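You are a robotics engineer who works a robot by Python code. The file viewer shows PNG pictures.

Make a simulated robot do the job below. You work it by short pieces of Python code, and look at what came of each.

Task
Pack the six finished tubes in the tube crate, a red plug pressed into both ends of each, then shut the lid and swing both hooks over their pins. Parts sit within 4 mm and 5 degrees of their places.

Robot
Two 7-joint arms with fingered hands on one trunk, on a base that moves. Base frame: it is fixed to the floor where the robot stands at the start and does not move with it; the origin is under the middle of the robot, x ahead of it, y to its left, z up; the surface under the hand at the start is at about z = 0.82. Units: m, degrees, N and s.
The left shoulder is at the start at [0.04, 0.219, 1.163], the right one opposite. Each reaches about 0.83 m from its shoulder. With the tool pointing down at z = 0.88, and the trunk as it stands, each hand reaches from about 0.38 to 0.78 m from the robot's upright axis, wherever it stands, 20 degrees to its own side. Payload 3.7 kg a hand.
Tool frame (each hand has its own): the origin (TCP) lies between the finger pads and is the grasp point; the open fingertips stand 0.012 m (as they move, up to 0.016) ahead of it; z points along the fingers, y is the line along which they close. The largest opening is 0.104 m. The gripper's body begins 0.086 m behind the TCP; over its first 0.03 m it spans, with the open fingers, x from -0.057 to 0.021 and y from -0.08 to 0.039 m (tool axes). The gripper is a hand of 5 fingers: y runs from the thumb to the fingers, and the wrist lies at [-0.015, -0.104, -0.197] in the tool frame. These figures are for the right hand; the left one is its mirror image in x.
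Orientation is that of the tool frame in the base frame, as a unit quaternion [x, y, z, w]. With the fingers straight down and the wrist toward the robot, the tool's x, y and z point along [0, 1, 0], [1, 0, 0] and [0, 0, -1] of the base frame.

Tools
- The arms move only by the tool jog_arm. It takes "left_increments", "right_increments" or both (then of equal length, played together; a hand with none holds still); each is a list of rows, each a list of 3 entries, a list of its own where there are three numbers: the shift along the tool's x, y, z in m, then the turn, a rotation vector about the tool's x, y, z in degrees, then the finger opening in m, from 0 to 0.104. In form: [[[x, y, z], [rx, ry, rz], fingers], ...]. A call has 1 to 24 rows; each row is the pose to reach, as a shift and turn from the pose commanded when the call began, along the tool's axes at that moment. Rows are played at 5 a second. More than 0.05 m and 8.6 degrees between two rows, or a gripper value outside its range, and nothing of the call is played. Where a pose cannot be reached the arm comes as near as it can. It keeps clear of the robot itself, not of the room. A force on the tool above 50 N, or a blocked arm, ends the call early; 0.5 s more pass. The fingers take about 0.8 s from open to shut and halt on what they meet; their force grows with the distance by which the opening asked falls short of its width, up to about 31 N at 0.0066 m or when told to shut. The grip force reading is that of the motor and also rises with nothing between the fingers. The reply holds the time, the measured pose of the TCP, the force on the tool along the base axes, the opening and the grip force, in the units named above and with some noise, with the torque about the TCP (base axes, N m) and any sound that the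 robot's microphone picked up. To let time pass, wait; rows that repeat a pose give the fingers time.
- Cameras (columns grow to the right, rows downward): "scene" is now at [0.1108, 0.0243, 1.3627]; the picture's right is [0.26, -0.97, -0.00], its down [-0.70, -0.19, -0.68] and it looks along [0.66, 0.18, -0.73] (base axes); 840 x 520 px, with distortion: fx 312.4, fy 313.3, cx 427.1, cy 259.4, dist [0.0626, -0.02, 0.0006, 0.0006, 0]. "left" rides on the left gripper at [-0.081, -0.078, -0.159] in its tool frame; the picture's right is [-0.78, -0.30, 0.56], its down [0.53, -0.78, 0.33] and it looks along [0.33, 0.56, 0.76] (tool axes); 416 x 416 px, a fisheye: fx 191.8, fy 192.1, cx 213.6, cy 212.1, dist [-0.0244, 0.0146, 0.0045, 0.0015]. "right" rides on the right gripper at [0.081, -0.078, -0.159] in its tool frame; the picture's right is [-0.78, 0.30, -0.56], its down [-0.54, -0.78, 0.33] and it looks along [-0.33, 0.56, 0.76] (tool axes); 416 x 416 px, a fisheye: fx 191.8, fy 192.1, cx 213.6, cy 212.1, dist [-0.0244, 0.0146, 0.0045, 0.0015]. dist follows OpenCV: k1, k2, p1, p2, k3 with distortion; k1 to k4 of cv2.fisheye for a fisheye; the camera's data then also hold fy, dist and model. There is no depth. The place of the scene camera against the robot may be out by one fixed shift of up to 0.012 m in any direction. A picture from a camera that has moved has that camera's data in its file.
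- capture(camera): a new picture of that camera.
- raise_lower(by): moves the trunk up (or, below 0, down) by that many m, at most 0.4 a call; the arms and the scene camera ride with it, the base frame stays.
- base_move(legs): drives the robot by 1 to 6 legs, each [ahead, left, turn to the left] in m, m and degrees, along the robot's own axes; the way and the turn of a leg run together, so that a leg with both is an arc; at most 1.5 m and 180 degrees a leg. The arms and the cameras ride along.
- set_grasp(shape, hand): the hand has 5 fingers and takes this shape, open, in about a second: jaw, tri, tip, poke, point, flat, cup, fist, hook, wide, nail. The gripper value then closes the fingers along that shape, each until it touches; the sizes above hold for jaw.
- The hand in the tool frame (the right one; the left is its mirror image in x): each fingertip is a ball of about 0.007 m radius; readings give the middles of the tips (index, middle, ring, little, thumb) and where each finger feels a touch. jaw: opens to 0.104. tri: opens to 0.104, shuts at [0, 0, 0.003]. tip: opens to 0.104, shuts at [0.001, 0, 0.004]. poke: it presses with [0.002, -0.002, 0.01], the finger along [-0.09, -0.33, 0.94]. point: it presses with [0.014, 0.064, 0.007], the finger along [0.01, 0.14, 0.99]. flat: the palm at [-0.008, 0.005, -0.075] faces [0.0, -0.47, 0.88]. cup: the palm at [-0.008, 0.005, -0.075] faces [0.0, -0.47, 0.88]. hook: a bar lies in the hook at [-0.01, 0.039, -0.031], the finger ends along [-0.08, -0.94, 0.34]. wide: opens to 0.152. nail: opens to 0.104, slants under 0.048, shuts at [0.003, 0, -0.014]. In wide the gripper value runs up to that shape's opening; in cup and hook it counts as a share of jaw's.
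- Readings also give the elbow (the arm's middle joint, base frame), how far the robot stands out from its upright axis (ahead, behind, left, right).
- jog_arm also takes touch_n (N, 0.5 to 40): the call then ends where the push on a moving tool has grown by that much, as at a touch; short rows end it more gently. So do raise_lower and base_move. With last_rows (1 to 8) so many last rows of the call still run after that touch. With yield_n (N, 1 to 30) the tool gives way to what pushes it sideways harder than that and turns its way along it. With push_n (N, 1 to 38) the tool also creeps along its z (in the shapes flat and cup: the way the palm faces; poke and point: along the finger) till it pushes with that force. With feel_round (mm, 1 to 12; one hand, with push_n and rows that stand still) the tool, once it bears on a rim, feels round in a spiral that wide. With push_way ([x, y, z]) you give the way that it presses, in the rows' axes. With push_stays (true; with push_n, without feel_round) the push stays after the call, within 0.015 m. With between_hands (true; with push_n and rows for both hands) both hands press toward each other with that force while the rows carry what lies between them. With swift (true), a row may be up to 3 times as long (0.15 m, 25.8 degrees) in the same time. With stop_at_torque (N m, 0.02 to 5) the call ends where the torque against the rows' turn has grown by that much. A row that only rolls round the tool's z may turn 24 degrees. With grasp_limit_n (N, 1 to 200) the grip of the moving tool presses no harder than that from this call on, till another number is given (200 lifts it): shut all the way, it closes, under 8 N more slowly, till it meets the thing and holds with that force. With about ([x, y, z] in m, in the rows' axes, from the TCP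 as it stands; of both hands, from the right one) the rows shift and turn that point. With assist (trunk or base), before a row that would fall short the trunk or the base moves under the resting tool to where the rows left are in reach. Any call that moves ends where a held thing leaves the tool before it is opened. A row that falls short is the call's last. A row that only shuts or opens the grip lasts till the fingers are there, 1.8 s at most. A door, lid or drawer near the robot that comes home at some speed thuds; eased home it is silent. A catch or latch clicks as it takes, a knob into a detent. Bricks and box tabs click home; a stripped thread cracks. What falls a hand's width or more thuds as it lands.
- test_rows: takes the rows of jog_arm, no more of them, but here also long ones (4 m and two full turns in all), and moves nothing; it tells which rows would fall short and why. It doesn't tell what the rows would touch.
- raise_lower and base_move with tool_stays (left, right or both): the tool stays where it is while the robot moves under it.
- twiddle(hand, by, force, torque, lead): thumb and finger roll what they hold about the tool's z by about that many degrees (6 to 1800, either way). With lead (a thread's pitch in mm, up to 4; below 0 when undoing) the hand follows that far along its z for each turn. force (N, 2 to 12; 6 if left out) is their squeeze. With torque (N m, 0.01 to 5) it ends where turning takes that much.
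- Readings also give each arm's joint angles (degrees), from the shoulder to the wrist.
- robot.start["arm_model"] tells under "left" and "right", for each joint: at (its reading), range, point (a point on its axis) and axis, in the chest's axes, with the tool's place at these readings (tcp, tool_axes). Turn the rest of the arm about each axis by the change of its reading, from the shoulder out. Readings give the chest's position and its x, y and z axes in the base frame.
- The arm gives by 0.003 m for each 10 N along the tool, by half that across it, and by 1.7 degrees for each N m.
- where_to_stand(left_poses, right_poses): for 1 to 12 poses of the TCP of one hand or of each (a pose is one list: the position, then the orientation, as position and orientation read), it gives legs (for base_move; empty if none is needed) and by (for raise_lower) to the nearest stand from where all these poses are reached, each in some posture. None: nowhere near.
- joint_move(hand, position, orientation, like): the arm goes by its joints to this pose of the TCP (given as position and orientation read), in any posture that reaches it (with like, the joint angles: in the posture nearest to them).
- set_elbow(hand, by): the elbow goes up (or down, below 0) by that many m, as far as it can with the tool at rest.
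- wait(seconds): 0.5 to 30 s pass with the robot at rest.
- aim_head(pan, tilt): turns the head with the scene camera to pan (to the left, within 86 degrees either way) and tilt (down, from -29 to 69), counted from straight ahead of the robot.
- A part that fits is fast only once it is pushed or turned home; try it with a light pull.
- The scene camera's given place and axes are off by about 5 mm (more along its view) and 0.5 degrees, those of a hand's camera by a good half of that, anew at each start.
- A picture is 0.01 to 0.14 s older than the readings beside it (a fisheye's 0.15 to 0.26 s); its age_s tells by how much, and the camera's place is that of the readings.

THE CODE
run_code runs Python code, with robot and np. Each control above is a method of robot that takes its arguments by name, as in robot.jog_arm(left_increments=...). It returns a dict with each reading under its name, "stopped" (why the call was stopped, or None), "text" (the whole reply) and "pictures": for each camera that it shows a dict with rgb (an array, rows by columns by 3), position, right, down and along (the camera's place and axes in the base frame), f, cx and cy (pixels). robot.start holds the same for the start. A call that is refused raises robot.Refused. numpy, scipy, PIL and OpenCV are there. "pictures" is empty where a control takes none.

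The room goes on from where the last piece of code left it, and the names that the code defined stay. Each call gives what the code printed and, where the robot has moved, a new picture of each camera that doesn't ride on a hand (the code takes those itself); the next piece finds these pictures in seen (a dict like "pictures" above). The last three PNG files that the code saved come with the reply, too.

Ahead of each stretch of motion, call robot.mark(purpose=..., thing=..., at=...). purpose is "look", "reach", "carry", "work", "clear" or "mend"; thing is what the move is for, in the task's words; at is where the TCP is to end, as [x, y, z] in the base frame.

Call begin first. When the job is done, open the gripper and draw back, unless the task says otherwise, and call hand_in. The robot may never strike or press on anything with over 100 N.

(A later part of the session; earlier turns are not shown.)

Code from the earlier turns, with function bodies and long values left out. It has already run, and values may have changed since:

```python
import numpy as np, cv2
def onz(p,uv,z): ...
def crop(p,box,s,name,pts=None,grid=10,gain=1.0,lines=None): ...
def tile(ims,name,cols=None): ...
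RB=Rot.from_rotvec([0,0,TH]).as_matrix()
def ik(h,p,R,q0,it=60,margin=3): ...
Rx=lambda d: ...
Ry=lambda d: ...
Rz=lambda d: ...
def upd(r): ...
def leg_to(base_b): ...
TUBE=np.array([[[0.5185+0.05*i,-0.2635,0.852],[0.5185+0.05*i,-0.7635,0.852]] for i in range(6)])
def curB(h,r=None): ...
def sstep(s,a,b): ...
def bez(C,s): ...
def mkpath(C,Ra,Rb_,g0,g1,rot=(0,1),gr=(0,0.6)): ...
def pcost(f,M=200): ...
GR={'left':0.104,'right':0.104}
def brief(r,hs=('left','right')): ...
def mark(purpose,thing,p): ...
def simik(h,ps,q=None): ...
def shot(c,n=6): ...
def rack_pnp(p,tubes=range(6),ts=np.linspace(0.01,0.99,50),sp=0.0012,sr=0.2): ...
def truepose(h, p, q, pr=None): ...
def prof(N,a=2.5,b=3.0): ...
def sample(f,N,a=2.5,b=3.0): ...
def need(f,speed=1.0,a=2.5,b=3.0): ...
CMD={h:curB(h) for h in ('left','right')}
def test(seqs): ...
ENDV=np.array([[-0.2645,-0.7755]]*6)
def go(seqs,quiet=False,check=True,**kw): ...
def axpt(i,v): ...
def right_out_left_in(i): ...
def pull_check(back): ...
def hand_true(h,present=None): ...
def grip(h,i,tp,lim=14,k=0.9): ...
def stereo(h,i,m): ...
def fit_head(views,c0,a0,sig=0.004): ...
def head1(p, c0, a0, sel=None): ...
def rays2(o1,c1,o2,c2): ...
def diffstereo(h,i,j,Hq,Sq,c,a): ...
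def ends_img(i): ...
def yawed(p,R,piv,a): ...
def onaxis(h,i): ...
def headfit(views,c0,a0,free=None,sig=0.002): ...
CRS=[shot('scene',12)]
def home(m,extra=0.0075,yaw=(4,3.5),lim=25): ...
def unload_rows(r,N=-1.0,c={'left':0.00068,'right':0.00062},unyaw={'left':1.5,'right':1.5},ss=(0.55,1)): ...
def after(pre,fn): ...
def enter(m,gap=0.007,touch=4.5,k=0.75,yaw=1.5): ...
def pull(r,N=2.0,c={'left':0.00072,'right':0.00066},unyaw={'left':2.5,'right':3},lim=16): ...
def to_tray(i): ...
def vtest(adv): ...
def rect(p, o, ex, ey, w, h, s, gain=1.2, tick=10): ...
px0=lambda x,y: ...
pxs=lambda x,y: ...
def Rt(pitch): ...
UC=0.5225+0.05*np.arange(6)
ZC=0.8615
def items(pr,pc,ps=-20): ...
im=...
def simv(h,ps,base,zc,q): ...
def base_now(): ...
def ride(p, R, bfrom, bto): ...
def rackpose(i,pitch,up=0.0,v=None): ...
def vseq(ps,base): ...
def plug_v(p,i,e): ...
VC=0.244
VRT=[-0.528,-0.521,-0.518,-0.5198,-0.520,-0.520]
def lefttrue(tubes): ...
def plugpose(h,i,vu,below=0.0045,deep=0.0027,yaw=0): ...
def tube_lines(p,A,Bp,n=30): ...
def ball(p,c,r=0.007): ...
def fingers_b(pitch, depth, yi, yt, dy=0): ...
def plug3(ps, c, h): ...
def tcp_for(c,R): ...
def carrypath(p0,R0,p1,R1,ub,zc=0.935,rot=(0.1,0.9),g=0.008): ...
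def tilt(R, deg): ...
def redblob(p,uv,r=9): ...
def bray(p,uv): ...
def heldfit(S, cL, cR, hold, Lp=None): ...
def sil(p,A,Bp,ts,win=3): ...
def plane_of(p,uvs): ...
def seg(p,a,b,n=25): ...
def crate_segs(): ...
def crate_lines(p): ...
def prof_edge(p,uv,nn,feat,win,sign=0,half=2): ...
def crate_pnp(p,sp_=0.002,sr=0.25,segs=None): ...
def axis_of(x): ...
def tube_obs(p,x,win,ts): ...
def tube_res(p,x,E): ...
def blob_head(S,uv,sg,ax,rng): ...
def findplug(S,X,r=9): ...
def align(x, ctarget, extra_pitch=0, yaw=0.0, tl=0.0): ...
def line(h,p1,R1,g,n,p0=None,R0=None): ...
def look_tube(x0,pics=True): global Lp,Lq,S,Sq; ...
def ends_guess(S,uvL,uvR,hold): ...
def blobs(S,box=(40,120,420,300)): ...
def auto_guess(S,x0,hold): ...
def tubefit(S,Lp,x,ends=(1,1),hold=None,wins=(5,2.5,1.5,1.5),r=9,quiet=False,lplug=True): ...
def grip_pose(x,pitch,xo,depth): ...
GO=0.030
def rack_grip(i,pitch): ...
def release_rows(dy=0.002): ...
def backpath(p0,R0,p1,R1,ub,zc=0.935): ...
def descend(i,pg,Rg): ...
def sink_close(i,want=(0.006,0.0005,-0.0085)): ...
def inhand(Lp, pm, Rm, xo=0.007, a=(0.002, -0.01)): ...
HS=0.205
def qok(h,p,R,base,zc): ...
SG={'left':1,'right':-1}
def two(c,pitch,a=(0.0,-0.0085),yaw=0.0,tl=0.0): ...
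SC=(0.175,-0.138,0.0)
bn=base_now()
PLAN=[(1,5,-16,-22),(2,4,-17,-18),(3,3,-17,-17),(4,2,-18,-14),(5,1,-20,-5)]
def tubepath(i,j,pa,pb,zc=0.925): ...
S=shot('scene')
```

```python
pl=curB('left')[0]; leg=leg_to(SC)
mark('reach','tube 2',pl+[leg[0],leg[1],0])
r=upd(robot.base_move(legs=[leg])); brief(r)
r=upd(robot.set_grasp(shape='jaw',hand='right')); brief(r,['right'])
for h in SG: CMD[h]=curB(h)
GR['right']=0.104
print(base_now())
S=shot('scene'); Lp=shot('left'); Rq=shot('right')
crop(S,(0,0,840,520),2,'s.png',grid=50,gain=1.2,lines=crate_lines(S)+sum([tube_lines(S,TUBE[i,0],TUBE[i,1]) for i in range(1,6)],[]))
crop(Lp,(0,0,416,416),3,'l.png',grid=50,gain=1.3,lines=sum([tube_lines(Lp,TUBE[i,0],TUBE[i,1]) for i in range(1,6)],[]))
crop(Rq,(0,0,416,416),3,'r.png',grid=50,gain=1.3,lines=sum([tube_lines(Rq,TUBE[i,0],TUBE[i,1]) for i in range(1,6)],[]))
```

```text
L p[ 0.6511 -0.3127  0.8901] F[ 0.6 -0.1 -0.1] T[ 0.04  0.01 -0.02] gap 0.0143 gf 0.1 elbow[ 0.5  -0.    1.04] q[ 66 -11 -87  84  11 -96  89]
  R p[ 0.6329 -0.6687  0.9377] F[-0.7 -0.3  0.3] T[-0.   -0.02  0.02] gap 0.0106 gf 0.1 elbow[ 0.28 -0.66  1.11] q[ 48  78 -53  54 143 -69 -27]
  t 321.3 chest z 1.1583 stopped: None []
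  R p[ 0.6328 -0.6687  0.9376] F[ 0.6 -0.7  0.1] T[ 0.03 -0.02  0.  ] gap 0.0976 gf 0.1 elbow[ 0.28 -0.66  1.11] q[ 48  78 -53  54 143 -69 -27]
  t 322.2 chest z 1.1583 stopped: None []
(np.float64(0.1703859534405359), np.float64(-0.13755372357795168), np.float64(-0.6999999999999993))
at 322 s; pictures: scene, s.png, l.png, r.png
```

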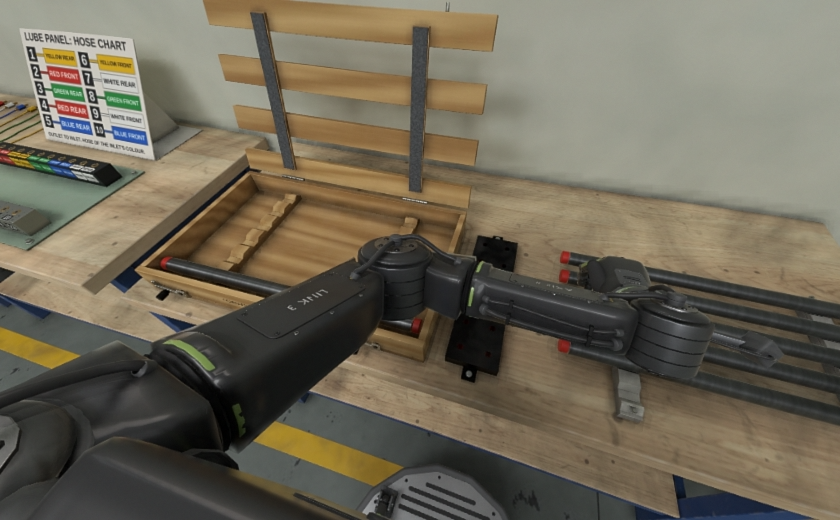

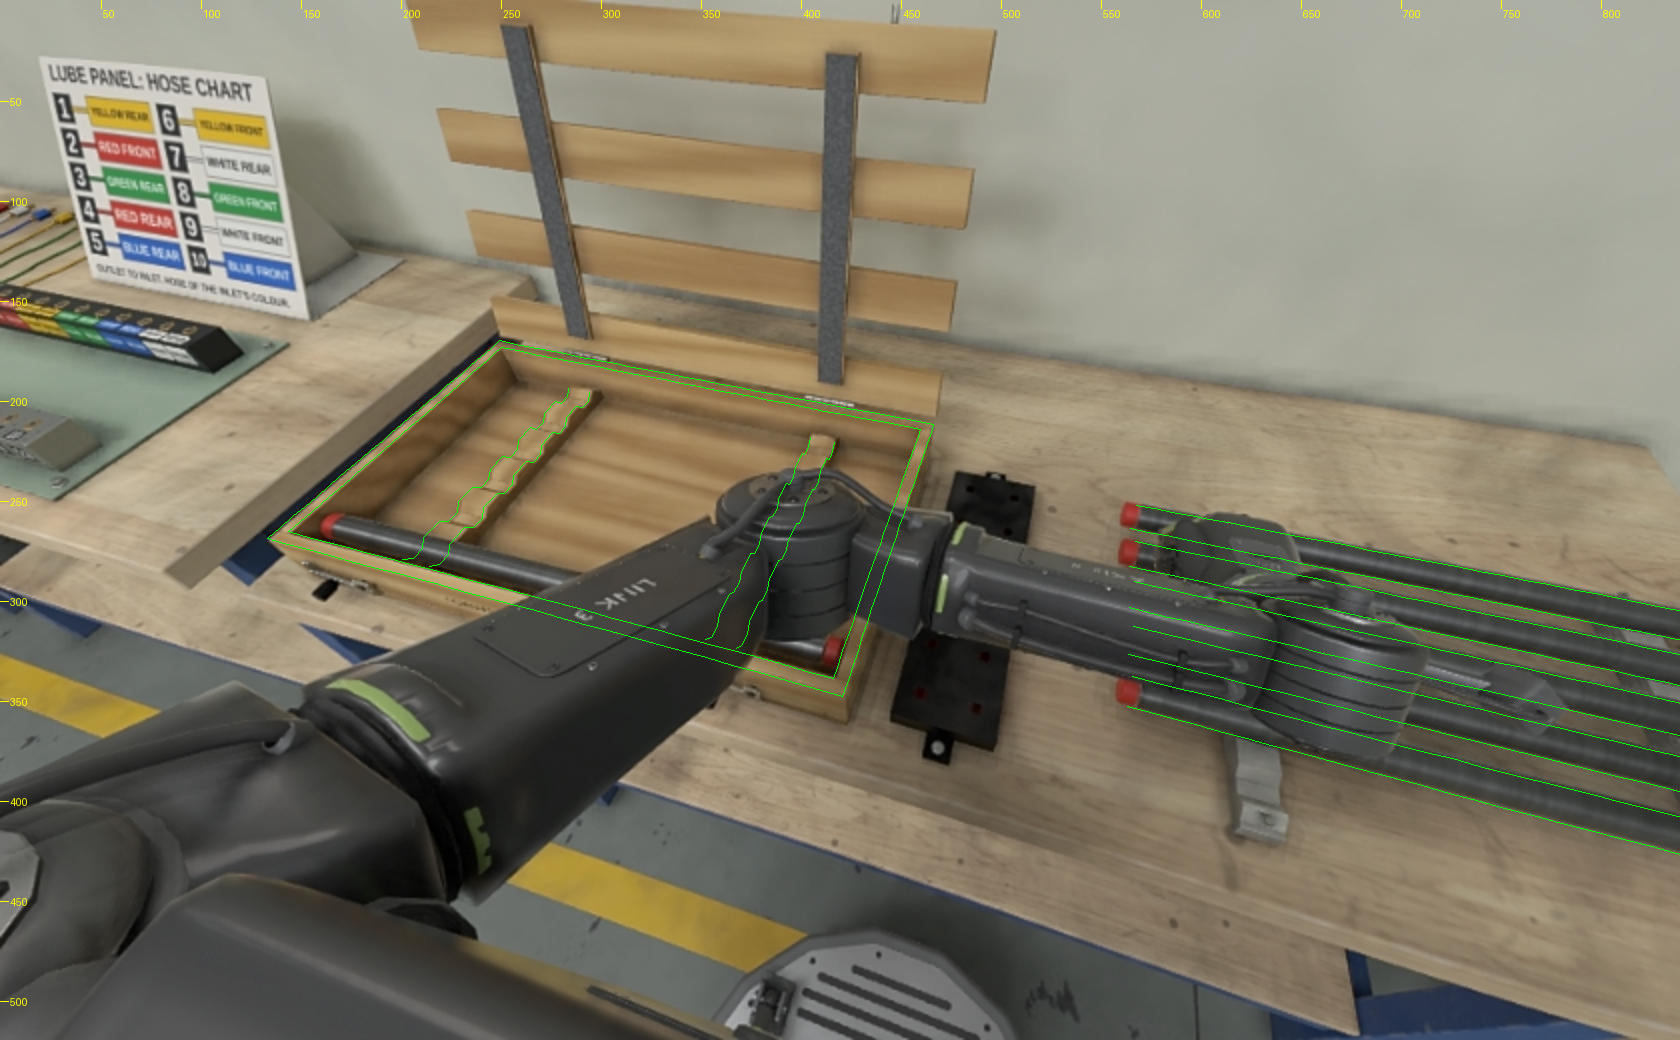

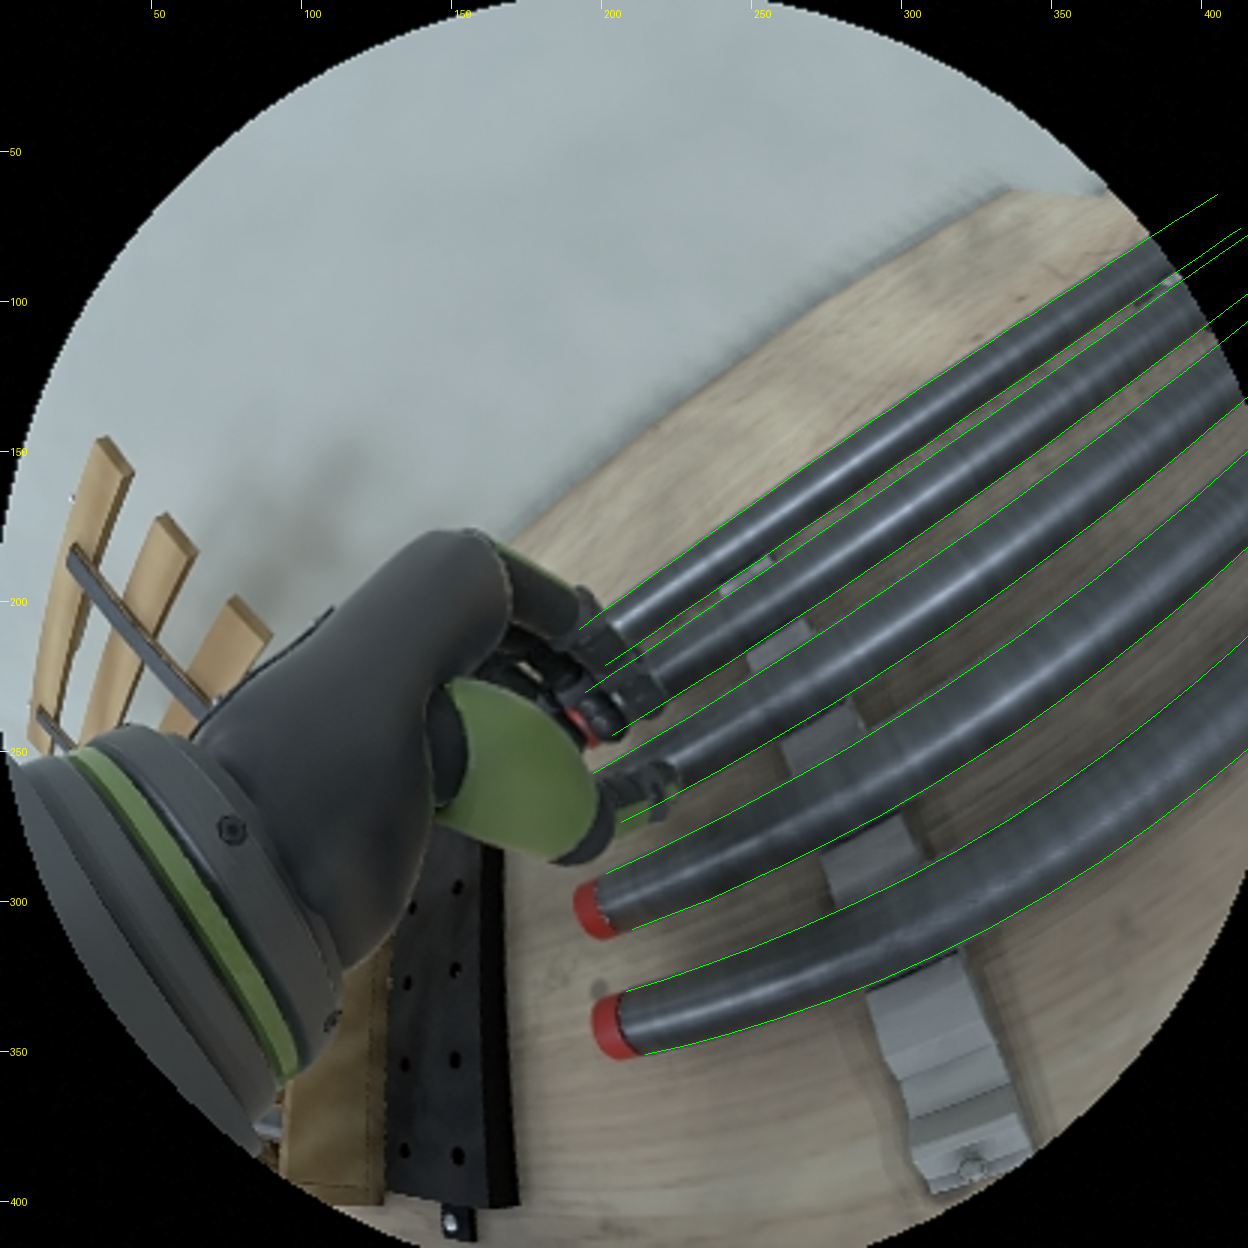

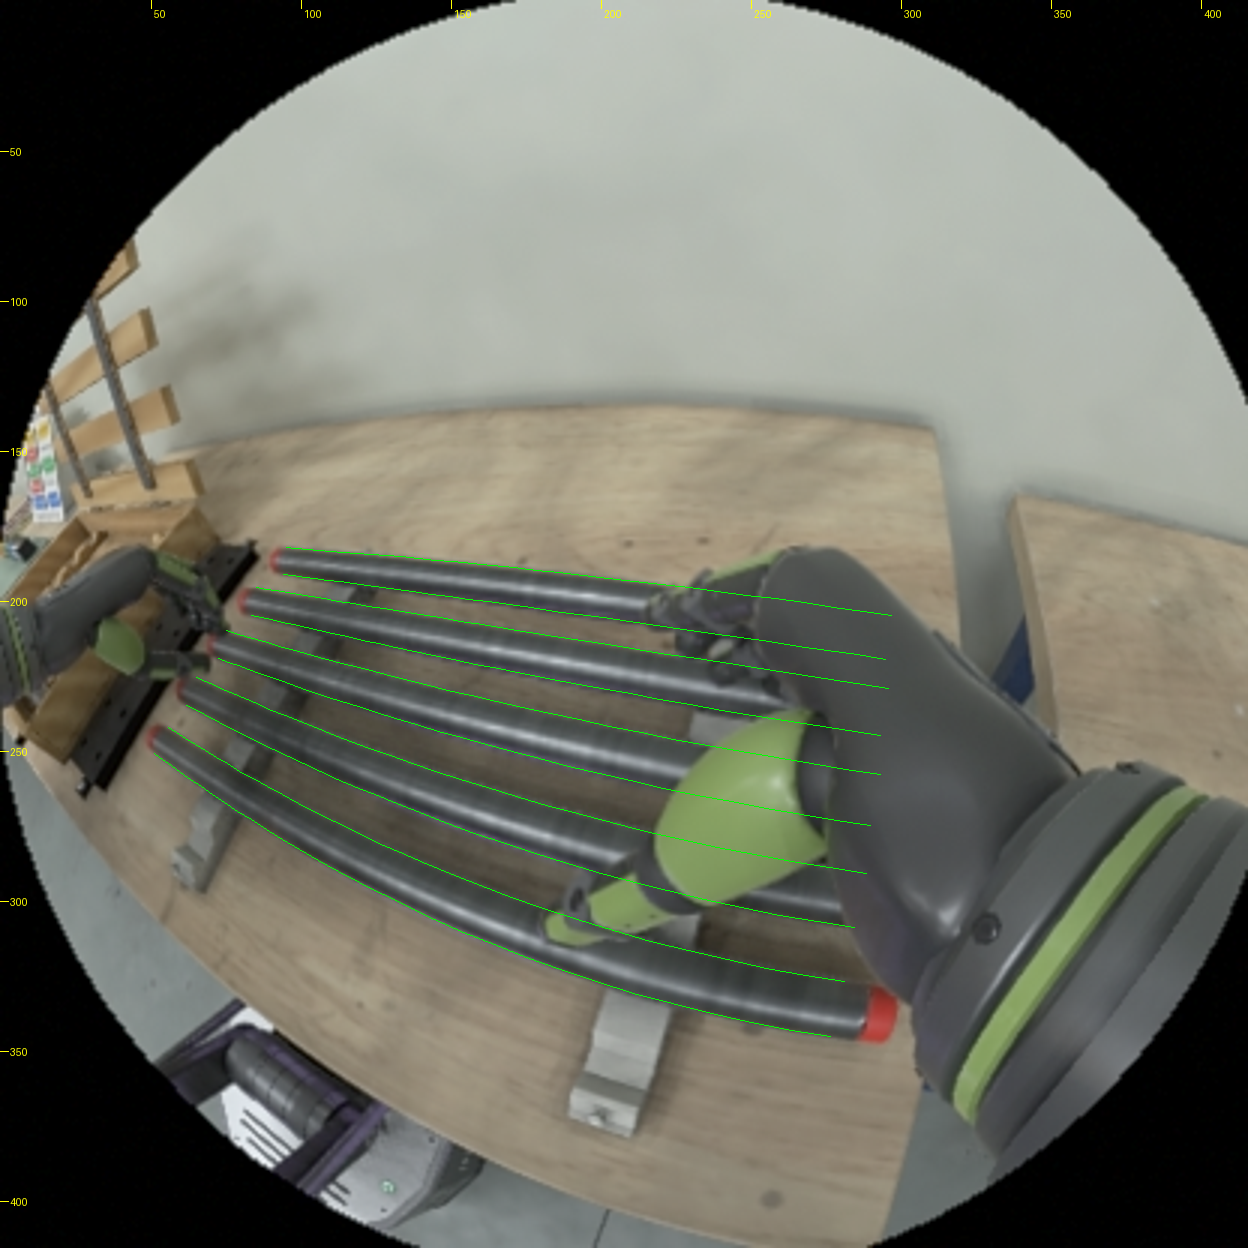

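```python
print('L',[plug_v(Lp,i,0) for i in (1,2)],'S',[plug_v(S,i,0) for i in (1,4,5)],'R',plug_v(Rq,1,1)); print(ENDV)
tile([crop(Lp,(185,280,235,360),11,None,gain=1.4),crop(Rq,(265,310,315,360),14,None,gain=1.4),crop(S,(548,330,588,362),14,None,gain=1.4)],'a.png')
for p,h in ((Lp,'left'),(Rq,'right')):
    q,y,v=rack_pnp(p,range(1,6)); print(h,(RB.T@y[:3]*1000).round(1),np.degrees(y[3:]).round(2),sum(len(t[0]) for t in v['tube'].values()),(truepose(h,p,q)[0]-curB(h)[0]).round(4) if True else '')
```

```text
L [(np.float64(-0.2658), np.float64(0.2), 76), (np.float64(-0.2624), np.float64(0.1), 69)] S [(np.float64(-0.2679), np.float64(1.9), 68), (np.float64(-0.2657), np.float64(0.6), 79), (np.float64(-0.2658), np.float64(0.9), 75)] R (np.float64(-0.7765), np.float64(0.1), 61)
[[-0.272  -0.7837]
 [-0.2652 -0.7769]
 [-0.2623 -0.774 ]
 [-0.264  -0.7757]
 [-0.2642 -0.7759]
 [-0.2641 -0.7758]]
left [-0.9 -0.6 -0.4] [-0.13  0.18  0.12] 124 [-0.0001 -0.0002  0.0006]
right [-0.5 -1.5 -1.6] [-0.08  0.14 -0.03] 160 [ 0.0002 -0.0006  0.002 ]
at 322 s; pictures: none, as the robot has not moved
```

```python
VRT[1]=-0.5212
def both(fs,N=None,a=2.5,b=3.0,speed=1.0):
    N=N or max(need(f,speed,a,b) for f in fs.values()); return {h:sample(f,N,a,b) for h,f in fs.items()}
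TG=two(axpt(1,VRT[1]),-16,a=(0.0012,-0.0085))
fs={}
for h in SG:
    pc,Rc=CMD[h]; pg,Rg=TG[h]; ph=pg-Rg[:,2]*0.034
    fs[h]=mkpath([pc,pc+[-0.02,0,0.012],ph-Rg[:,2]*0.035,ph],Rc,Rg,GR[h] if h=='right' else 0.0165,GO,rot=(0,0.85))
seqs=both(fs,speed=0.9); print(len(seqs['left']))
mark('reach','tube 2',TG['left'][0])
r=go(seqs)
def axis_in(i,c=None):
    out={}
    for h in SG:
        pm,Rm=curB(h); v=(VRT[i] if c is None else c[1])+SG[h]*HS
        out[h]=Rm.T@((axpt(i,v) if c is None else np.array([c[0],v,c[2]]))-pm)
    return out
print(axis_in(1),r['left_fingertips'],r['right_fingertips'])
Lp=shot('left'); Rq=shot('right')
tile([crop(Lp,(130,120,350,330),4,None,gain=1.4,lines=tube_lines(Lp,TUBE[1,0],TUBE[1,1])+tube_lines(Lp,TUBE[2,0],TUBE[2,1])),crop(Rq,(76,120,296,330),4,None,gain=1.4,lines=tube_lines(Rq,TUBE[1,0],TUBE[1,1])+tube_lines(Rq,TUBE[2,0],TUBE[2,1]))],'a.png')
```

```text
10
  L p[ 0.5615 -0.316   0.8742] F[ 0.2 -0.5 -0.2] T[-0.03 -0.02  0.02] gap 0.0305 gf 0.1 elbow[ 0.48 -0.02  1.01] q[  61  -14  -93   95    9 -109   96]
  R p[ 0.5614 -0.7244  0.8755] F[ 0.1  0.8 -0.7] T[-0.01  0.04  0.  ] gap 0.0309 gf 0.0 elbow[ 0.16 -0.67  1.19] q[ 60 104 -92  94 148 -12 -60]
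  t 324.9 chest z 1.1589 stopped: None ["left joints allow a turn about the tool's z of: [180.0, -10.0]", "right joints allow a turn about the tool's z of: [10.0, -150.0]"]
{'left': array([-0.0002,  0.0017,  0.0244]), 'right': array([-0.0019,  0.003 ,  0.026 ])} [[-0.0055, 0.0218, 0.0042], [0.0105, 0.0219, 0.004], [0.0269, 0.0227, -0.0006], [0.0426, 0.0253, -0.012], [-0.0009, -0.0235, 0.003]] [[0.0054, 0.0224, 0.0042], [-0.0109, 0.0215, 0.004], [-0.0271, 0.0239, -0.0002], [-0.0437, 0.0235, -0.0121], [0.0003, -0.0233, 0.0033]]
at 325 s; pictures: scene, a.png
```

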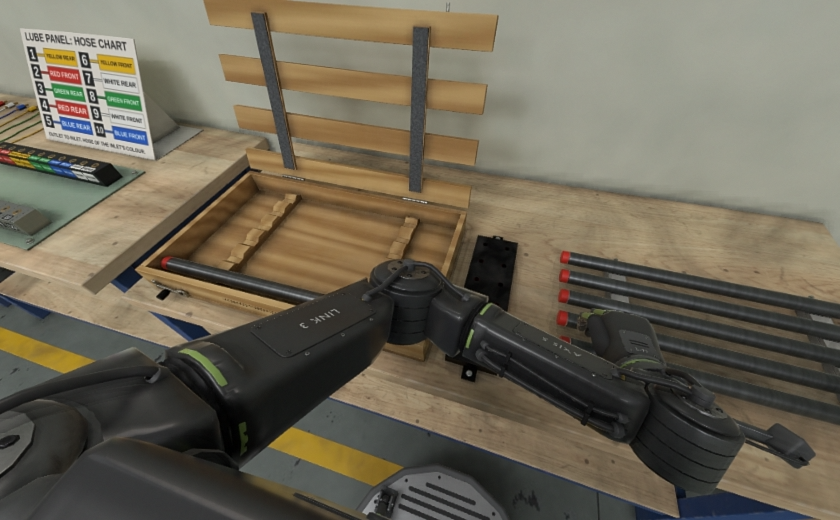

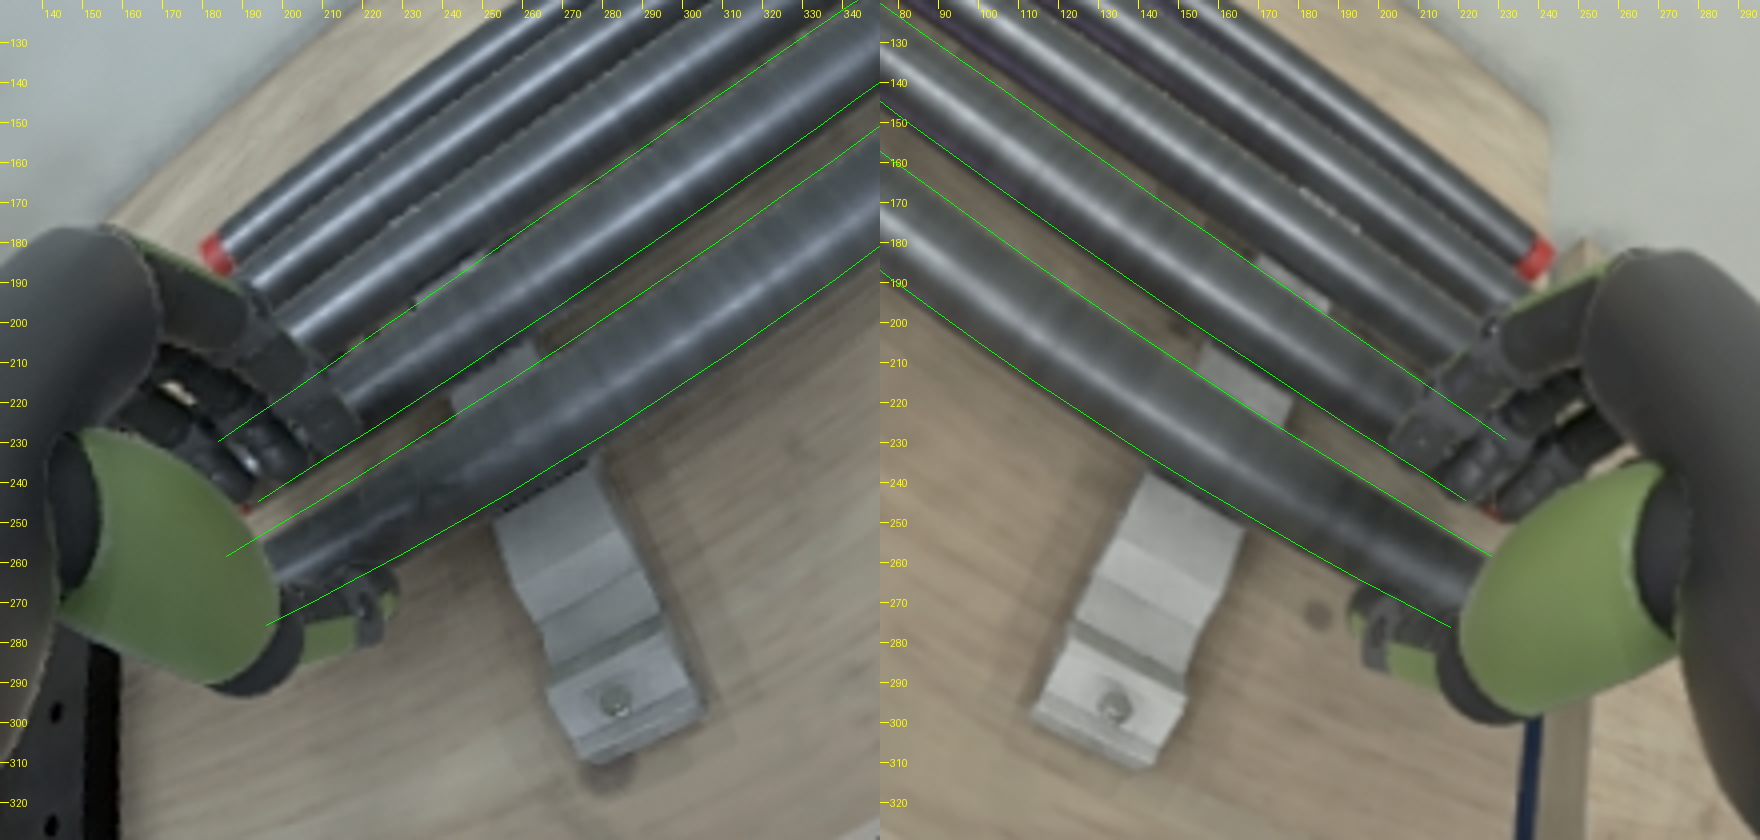

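```python
def descend2(i,want=(0,0.0012,-0.0085),n=6):
    A=axis_in(i); seqs={}
    for h in SG:
        pm,Rm=curB(h); pc,Rc=CMD[h]; d=Rm@(A[h]-np.array(want)); lat=d-Rm[:,2]*(d@Rm[:,2])
        ps=sample(mkpath([pc,pc+lat+(d-lat)*0.3,pc+d],Rc,Rc,GO,GO),n,a=2,b=3)
        seqs[h]=[(p,R,0.0265 if np.linalg.norm(p-pc-d)<0.005 else GO) for p,R,g in ps]
    mark('reach',f'tube {i+1}',seqs['left'][-1][0])
    r=go(seqs,touch_n=9); print(axis_in(i)); return r
r=descend2(1)
print(r['left_fingertips'],r['right_fingertips'])
f=tubepath(1,5,-16,-22); 
for h in SG:
    ps=[(*two(*f(s))[h],0.01) for s in np.linspace(0,1,14)]; print(simik(h,ps).round(1)[:,:8])
```

```text
L p[ 0.5712 -0.315   0.8435] F[0.4 0.  0.8] T[0.01 0.02 0.01] gap 0.0269 gf 0.0 elbow[ 0.47 -0.01  0.99] q[  56  -13  -93   91    4 -104   94]
  R p[ 0.5728 -0.7253  0.844 ] F[ 0.4  0.5 -0.2] T[ 0.03  0.02 -0.01] gap 0.0254 gf 0.2 elbow[ 0.17 -0.67  1.16] q[  79  100 -110   90  146  -11  -60]
  t 327.7 chest z 1.1584 stopped: None ["left joints allow a turn about the tool's z of: [170.0, -10.0]", "right joints allow a turn about the tool's z of: [0.0, -140.0]"]
{'left': array([-0.0012,  0.001 , -0.0078]), 'right': array([-0.0008,  0.0006, -0.0074])}
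[[-0.0061, 0.0201, 0.0048], [0.0112, 0.0198, 0.0037], [0.0267, 0.0213, -0.0002], [0.0421, 0.0237, -0.0122], [0.0006, -0.021, 0.0029]] [[0.0063, 0.0193, 0.004], [-0.0113, 0.0205, 0.0036], [-0.0282, 0.0213, 0.0004], [-0.0421, 0.0215, -0.0121], [0.0005, -0.0213, 0.0027]]
[[  55.3  -12.7  -91.8   90.5    2.9 -103.5   93.     0. ]
 [  57.6  -12.4  -88.4   94.4    4.6 -107.3   90.3    0. ]
 [  59.6   -8.9  -86.1  100.2    6.4 -109.8   88.8    0. ]
 [  61.2   -1.   -84.4  108.7    8.4 -110.6   87.8    0. ]
 [  62.4   11.9  -82.6  118.5   10.7 -107.9   86.5    0. ]
 [  62.8   29.7  -80.2  126.6   13.2  -98.7   83.7    0. ]
 [  62.    50.1  -76.7  129.    16.8  -81.5   79.     0. ]
 [  60.8   67.2  -74.   123.2   22.2  -59.7   72.3    0. ]
 [  60.9   76.5  -73.7  110.7   31.3  -39.8   61.4    0. ]
 [  63.4   78.7  -76.1   94.8   49.2  -25.3   41.2    0. ]
 [  67.6   76.8  -80.7   78.6   81.3  -18.1    7.3    0. ]
 [  63.4   72.8  -75.1   64.7  109.   -19.8  -24.3    0. ]
 [  57.1   68.5  -66.5   55.   118.8  -23.   -39.4    0. ]
 [  50.5   64.1  -58.4   48.8  122.5  -23.8  -48.6    0. ]]
[[  82.9   99.4 -113.8   89.8  143.1  -10.9  -57.9    0. ]
 [  71.7  101.9  -98.7   93.7  127.8  -13.1  -40.9    0. ]
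 [  60.1  103.5  -85.9   99.5  111.7  -12.   -21.7    0. ]
 [  48.   103.7  -73.4  108.    71.6  -11.5   22.2    0. ]
 [  59.8   98.9  -79.8  117.8   42.9  -24.2   50.9    0. ]
 [  63.5   87.8  -80.3  125.9   29.   -41.5   66.7    0. ]
 [  64.3   69.2  -78.8  128.3   22.1  -61.6   74.5    0. ]
 [  65.7   47.2  -79.1  122.6   17.6  -77.3   77.9    0. ]
 [  67.3   27.3  -80.5  110.2   14.3  -84.5   79.5    0. ]
 [  68.5   10.9  -81.6   94.5   12.   -84.9   80.1    0. ]
 [  69.3   -2.   -82.3   78.3   10.4  -81.4   80.2    0. ]
 [  69.2  -11.4  -83.    64.3    9.1  -76.6   80.4    0. ]
 [  67.9  -16.9  -83.9   54.7    7.6  -72.1   81.3    0. ]
 [  64.9  -19.2  -85.4   48.5    4.8  -67.7   83.3    0. ]]
at 328 s; pictures: scene
```

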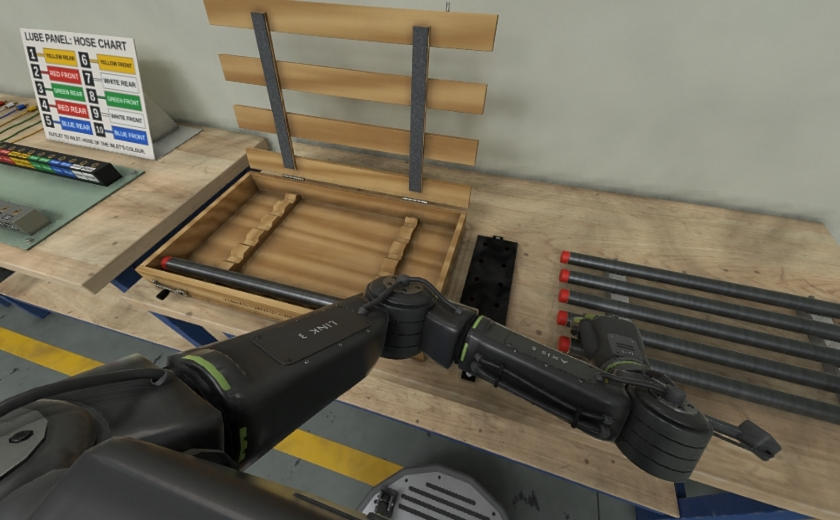

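```python
G=0.010
def close2(i):
    mark('reach',f'tube {i+1}',curB('left')[0])
    return go({h:[(*CMD[h],G)] for h in SG},grasp_limit_n=7)
def tips(r): print('  tips L',(np.array(r['left_fingertips'])[:,1:]*1000).round(0).tolist(),'\n  tips R',(np.array(r['right_fingertips'])[:,1:]*1000).round(0).tolist())
r=close2(1); tips(r)
if r['stopped'] is None and 'heard' not in r['text']:
    mark('carry','tube 2',curB('left')[0]+[0,0,0.016])
    r=go({h:[(CMD[h][0]+[0,0,z],CMD[h][1],G) for z in (0.001,0.003,0.007,0.012,0.016,0.018)] for h in SG},grasp_limit_n=24); tips(r)
Lp=shot('left'); Rq=shot('right')
tile([crop(Lp,(130,120,350,330),4,None,gain=1.4),crop(Rq,(76,120,296,330),4,None,gain=1.4)],'a.png')
```

```text
L p[ 0.5733 -0.315   0.8425] F[ 2.  -1.   0.5] T[ 0.11 -0.03 -0.11] gap 0.0172 gf 7.4 elbow[ 0.46 -0.01  0.99] q[  56  -13  -93   91    4 -104   94]
  R p[ 0.5715 -0.7261  0.8449] F[1.8 0.2 0. ] T[-0.12  0.04  0.1 ] gap 0.0204 gf 6.5 elbow[ 0.17 -0.67  1.16] q[  79  100 -111   90  146  -11  -60]
  t 328.8 chest z 1.1589 stopped: None ['left_mean force: [1.94, 0.26, 0.41]', 'left_touch: [[-0.0061, 0.0116, 0.0015], [0.0107, 0.0114, 0.0003], [0.0277, 0.0117, -0.0014], [0.0432, 0.0123, -0.0104], [-0.0002, -0.0137, 0.0]]', 'right_mean force: [1.17, 0.14, 0.48]', 'right_touch: [[0.0059, 0.0122, 0.0013], [-0.0112, 0.0119, 0.0006], [-0.0274, 0.0129, -0.001], [-0.0433, 0.0119, -0.0099], [-0.0003, -0.0132, 0.0009]]', "left joints allow a turn about the tool's z of: [170.0, -10.0]", "right joints allow a turn about the tool's z of: [0.0, -140.0]"]
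  tips L [[15.0, 4.0], [16.0, 3.0], [18.0, 0.0], [16.0, -13.0], [-18.0, 3.0]] 
  tips R [[17.0, 4.0], [17.0, 4.0], [18.0, 1.0], [16.0, -11.0], [-17.0, 3.0]]
  L p[ 0.5726 -0.3164  0.8615] F[  0.3  -0.5 -10.1] T[ 0.05 -0.03 -0.1 ] gap 0.0138 gf 18.6 elbow[ 0.47 -0.01  0.99] q[  57  -13  -91   93    4 -106   92]
  R p[ 0.5743 -0.7269  0.8614] F[ -0.7   0.3 -10.1] T[-0.08  0.04  0.17] gap 0.0164 gf 23.6 elbow[ 0.17 -0.67  1.17] q[  73  101 -102   92  138  -12  -51]
  t 330.5 chest z 1.1579 stopped: None ['left_touch: [[-0.0073, 0.0111, 0.001], [0.0111, 0.0109, 0.0011], [0.0271, 0.0126, -0.0014], [0.0426, 0.0111, -0.0099], [-0.0003, -0.0134, 0.0002]]', 'right_touch: [[0.0057, 0.0127, 0.0015], [-0.011, 0.0119, 0.0017], [-0.0282, 0.0125, -0.0013], [-0.0424, 0.0117, -0.0092], [-0.0007, -0.0133, 0.0013]]', "left joints allow a turn about the tool's z of: [180.0, -20.0]", "right joints allow a turn about the tool's z of: [0.0, -140.0]"]
  tips L [[14.0, 3.0], [16.0, 4.0], [15.0, -0.0], [15.0, -12.0], [-17.0, 3.0]] 
  tips R [[16.0, 4.0], [16.0, 4.0], [17.0, -0.0], [14.0, -12.0], [-17.0, 3.0]]
at 331 s; pictures: scene, a.png
```

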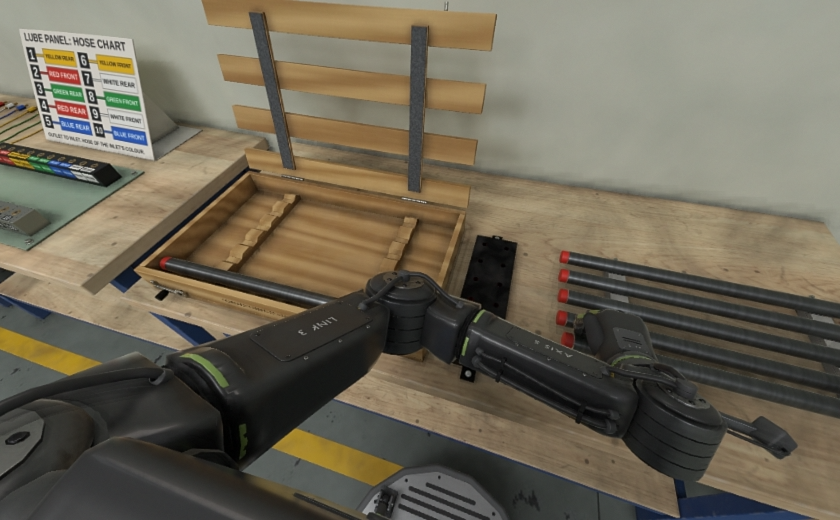

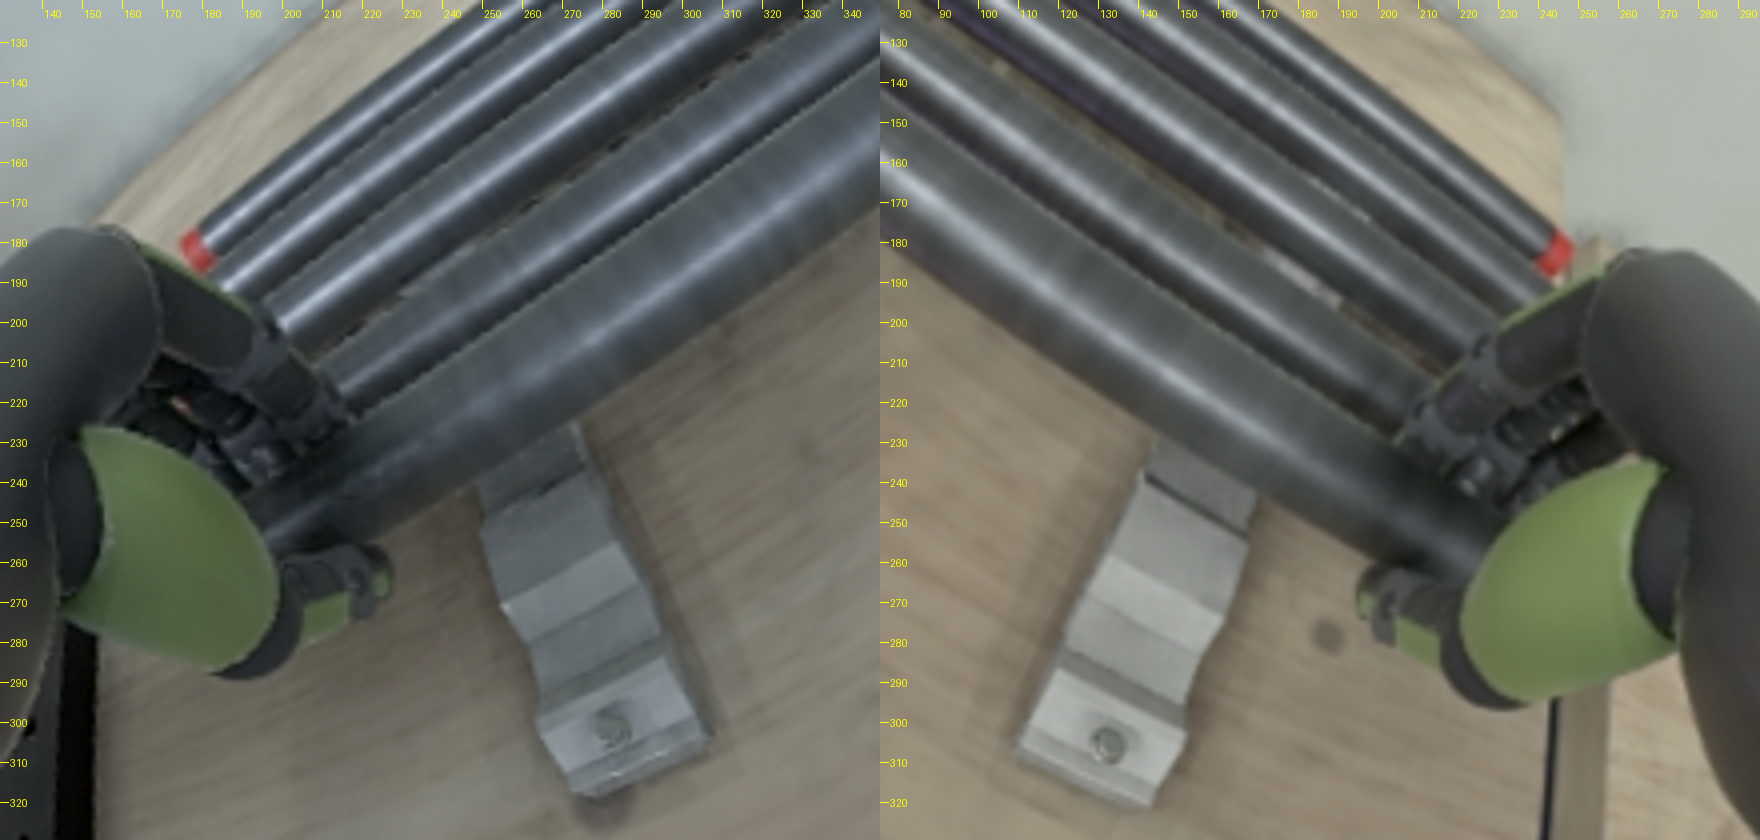

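```python
AH=np.array([0,-0.0008,-0.006])
def held_axis(r=None):
    P={h:curB(h,r)[0]+curB(h,r)[1]@AH for h in SG}; d=P['left']-P['right']
    return (P['left']+P['right'])/2,d
def formation(f):
    # f(s)->(centre, change of pitch); hands keep their commanded places on the tube
    c0=f(0)[0]; base={h:CMD[h] for h in SG}
    def mk(h):
        def g(s):
            c,dp=f(s); Q=Ry(dp); return c+Q@(base[h][0]-c0),Q@base[h][1],G
        return g
    return {h:mk(h) for h in SG}
def sync(fs,N,a=2.5,b=3.0):
    S_,Ca=pcost(fs['left']); S_,Cb=pcost(fs['right']); C=np.r_[0,np.cumsum(np.maximum(np.diff(Ca),np.diff(Cb)))]
    w=prof(N,a,b); t=np.cumsum(w)/w.sum()*C[-1]; ss=np.interp(t,C,S_)
    return {h:[f(s) for s in ss] for h,f in fs.items()}
def carry_rows(c1,dp,ub=0.70,zc=0.935,N=24):
    c0,d=held_axis()
    C=[c0,[c0[0],c0[1],zc+0.02],[c0[0]+0.3*(ub-c0[0]),c0[1]+0.03,zc+0.005],[ub,-0.28,zc],[ub,0.0,zc],[c1[0]-0.005,c1[1]-0.02,zc],[c1[0],c1[1],zc],c1]
    f=lambda s:(bez(C,s),dp*sstep(s,0.3,0.95))
    return sync(formation(f),N,a=3,b=3.5)
c0,d=held_axis(); print(c0,d)
c1=np.array([UC[5]-0.006,VC+(c0[1]-VRT[1]),0.912])
seqs=carry_rows(c1,-16,ub=0.73)
for h in SG:
    q=simik(h,seqs[h]); print(h,np.abs(np.diff(q[:,:7],axis=0)).max(0).round(0),q[-1].round(1))
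P=np.array([p[0] for p in seqs['left']]); print(np.c_[P,np.r_[0,np.linalg.norm(np.diff(P,axis=0),axis=1)]].round(3)); print(test(seqs))
```

```text
[ 0.5711 -0.5217  0.867 ] [-0.0017  0.4106  0.0001]
left [18.  7. 22.  9. 54.  8. 59.] [ 35.9  69.8 -39.7  61.  126.3 -18.4 -53.2   0.    0.3   0.4   1.1]
right [10.  7. 12.  9. 23.  7. 26.] [ 62.1 -16.3 -80.4  60.7  -9.7 -75.4  82.5   0.    0.5  -0.3   1. ]
[[ 0.572 -0.316  0.872  0.   ]
 [ 0.576 -0.312  0.894  0.023]
 [ 0.593 -0.29   0.917  0.036]
 [ 0.612 -0.255  0.926  0.041]
 [ 0.629 -0.218  0.929  0.041]
 [ 0.644 -0.18   0.931  0.041]
 [ 0.658 -0.142  0.932  0.041]
 [ 0.67  -0.102  0.932  0.041]
 [ 0.681 -0.063  0.932  0.041]
 [ 0.691 -0.023  0.932  0.041]
 [ 0.7    0.016  0.932  0.041]
 [ 0.708  0.056  0.931  0.041]
 [ 0.716  0.097  0.931  0.041]
 [ 0.724  0.137  0.931  0.041]
 [ 0.73   0.177  0.93   0.041]
 [ 0.737  0.218  0.93   0.041]
 [ 0.743  0.258  0.93   0.041]
 [ 0.748  0.299  0.929  0.041]
 [ 0.754  0.339  0.928  0.041]
 [ 0.759  0.38   0.927  0.041]
 [ 0.764  0.417  0.924  0.038]
 [ 0.768  0.443  0.918  0.026]
 [ 0.769  0.449  0.909  0.011]
 [ 0.769  0.449  0.908  0.001]]
every row is in reach
at 331 s; pictures: scene
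```

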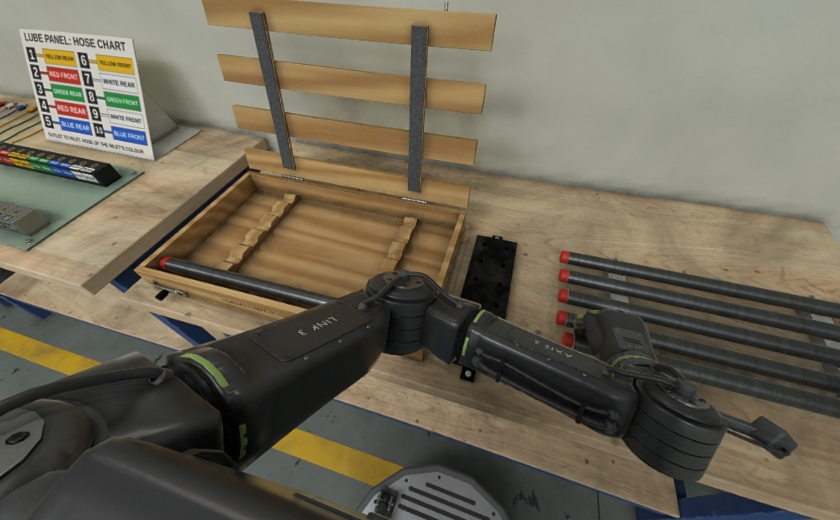

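```python
def carry_rows(c1,dp,ub=0.70,zc=0.935,N=24,rot=(0.3,0.95)):
    c0,d=held_axis()
    C=[c0,[c0[0],c0[1],zc+0.02],[c0[0]+0.3*(ub-c0[0]),c0[1]+0.03,zc+0.005],[ub,-0.28,zc],[ub,0.0,zc],[c1[0]-0.005,c1[1]-0.02,zc],[c1[0],c1[1],zc],c1]
    f=lambda s:(bez(C,s),dp*sstep(s,*rot))
    return sync(formation(f),N,a=3,b=3.5)
for dp,rot in ((-16,(0.6,1.0)),(-16,(0.72,1.0)),(-8,(0.7,1.0)),(-4,(0.7,1))):
    seqs=carry_rows(c1,dp,ub=0.73,rot=rot)
    for h in SG:
        q=simik(h,seqs[h]); print(dp,rot,h,np.abs(np.diff(q[:,:7],axis=0)).max(0).round(0),q[-1].round(1),q[:,5].max().round())
```

```text
-16 (0.6, 1.0) left [13.  7. 16.  9. 26.  7. 29.] [ 35.8  69.7 -39.5  61.  126.  -18.5 -53.1   0.    0.3   0.4   1.1] -15.0
-16 (0.6, 1.0) right [10.  8. 12.  8. 24.  7. 26.] [ 64.9 -16.  -84.4  60.7  -5.8 -75.8  85.4   0.    0.5  -0.3   1. ] -13.0
-16 (0.72, 1.0) left [11.  8. 13.  8. 22.  7. 25.] [ 35.4  69.6 -38.7  61.  125.2 -18.7 -52.7   0.    0.3   0.4   1.1] -18.0
-16 (0.72, 1.0) right [10.  8. 13.  8. 24.  8. 26.] [ 65.6 -15.9 -85.4  60.7  -4.8 -75.8  86.1   0.    0.5  -0.3   1. ] -13.0
-8 (0.7, 1.0) left [ 5.  7.  6.  9. 15.  7. 18.] [ 51.5  71.  -57.1  58.7 115.3 -23.9 -37.8   0.    0.3   0.4   1.1] -24.0
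-8 (0.7, 1.0) right [10.  7. 12.  9. 23.  7. 26.] [ 68.6 -16.6 -83.3  58.3   5.9 -75.4  81.5   0.    0.5  -0.3   1.1] -13.0
-4 (0.7, 1) left [ 3.  7.  5.  9. 14.  7. 17.] [ 56.6  70.1 -60.9  56.7 109.8 -28.5 -32.5   0.    0.3   0.4   1.1] -28.0
-4 (0.7, 1) right [10.  7. 12.  9. 23.  7. 26.] [ 70.1 -17.2 -82.2  56.3  11.1 -75.   78.9   0.    0.5  -0.3   1.1] -13.0
at 331 s; pictures: none, as the robot has not moved
```

```python
seqs=carry_rows(c1,-14,ub=0.73,rot=(0.7,1.0))
mark('carry','tube 2',seqs['left'][-1][0])
r=go(seqs); tips(r); print(held_axis())
S=shot('scene'); Lp=shot('left'); Rq=shot('right')
crop(S,(100,100,560,380),4,'s.png',gain=1.3,grid=20,lines=crate_lines(S))
tile([crop(Lp,(100,60,416,380),3,None,gain=1.4,grid=20,lines=crate_lines(Lp)),crop(Rq,(10,60,326,380),3,None,gain=1.4,grid=20,lines=crate_lines(Rq))],'a.png')
```

```text
L p[0.7729 0.4522 0.9028] F[  0.2   2.6 -10.2] T[ 0.07 -0.08 -0.06] gap 0.014 gf 18.8 elbow[0.3  0.38 1.09] q[ 45  73 -54  63 131 -16 -52]
  R p[0.7717 0.0435 0.9075] F[  0.6  -1.7 -10. ] T[-0.16 -0.01  0.12] gap 0.0156 gf 24.1 elbow[ 0.5  -0.26  1.06] q[ 70 -15 -90  63   3 -77  89]
  t 335.8 chest z 1.1592 stopped: None ['left_touch: [[-0.0048, 0.0094, 0.0013], [0.0113, 0.0102, 0.0008], [0.0277, 0.0109, -0.001], [0.0428, 0.0115, -0.0104], [0.0001, -0.0143, -0.0001]]', 'right_touch: [[0.005, 0.0111, 0.0028], [-0.0123, 0.012, 0.0018], [-0.0285, 0.0117, -0.0017], [-0.043, 0.0107, -0.0103], [-0.0012, -0.0143, 0.0012]]', "left joints allow a turn about the tool's z of: [40.0, 0.0]", "right joints allow a turn about the tool's z of: [10.0, -70.0]"]
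  tips L [[12.0, 4.0], [16.0, 4.0], [16.0, 0.0], [15.0, -13.0], [-18.0, 3.0]] 
  tips R [[15.0, 4.0], [16.0, 4.0], [17.0, -0.0], [14.0, -12.0], [-18.0, 3.0]]
(array([0.7686, 0.2479, 0.9099]), array([ 0.0011,  0.4087, -0.0047]))
at 336 s; pictures: scene, s.png, a.png
```

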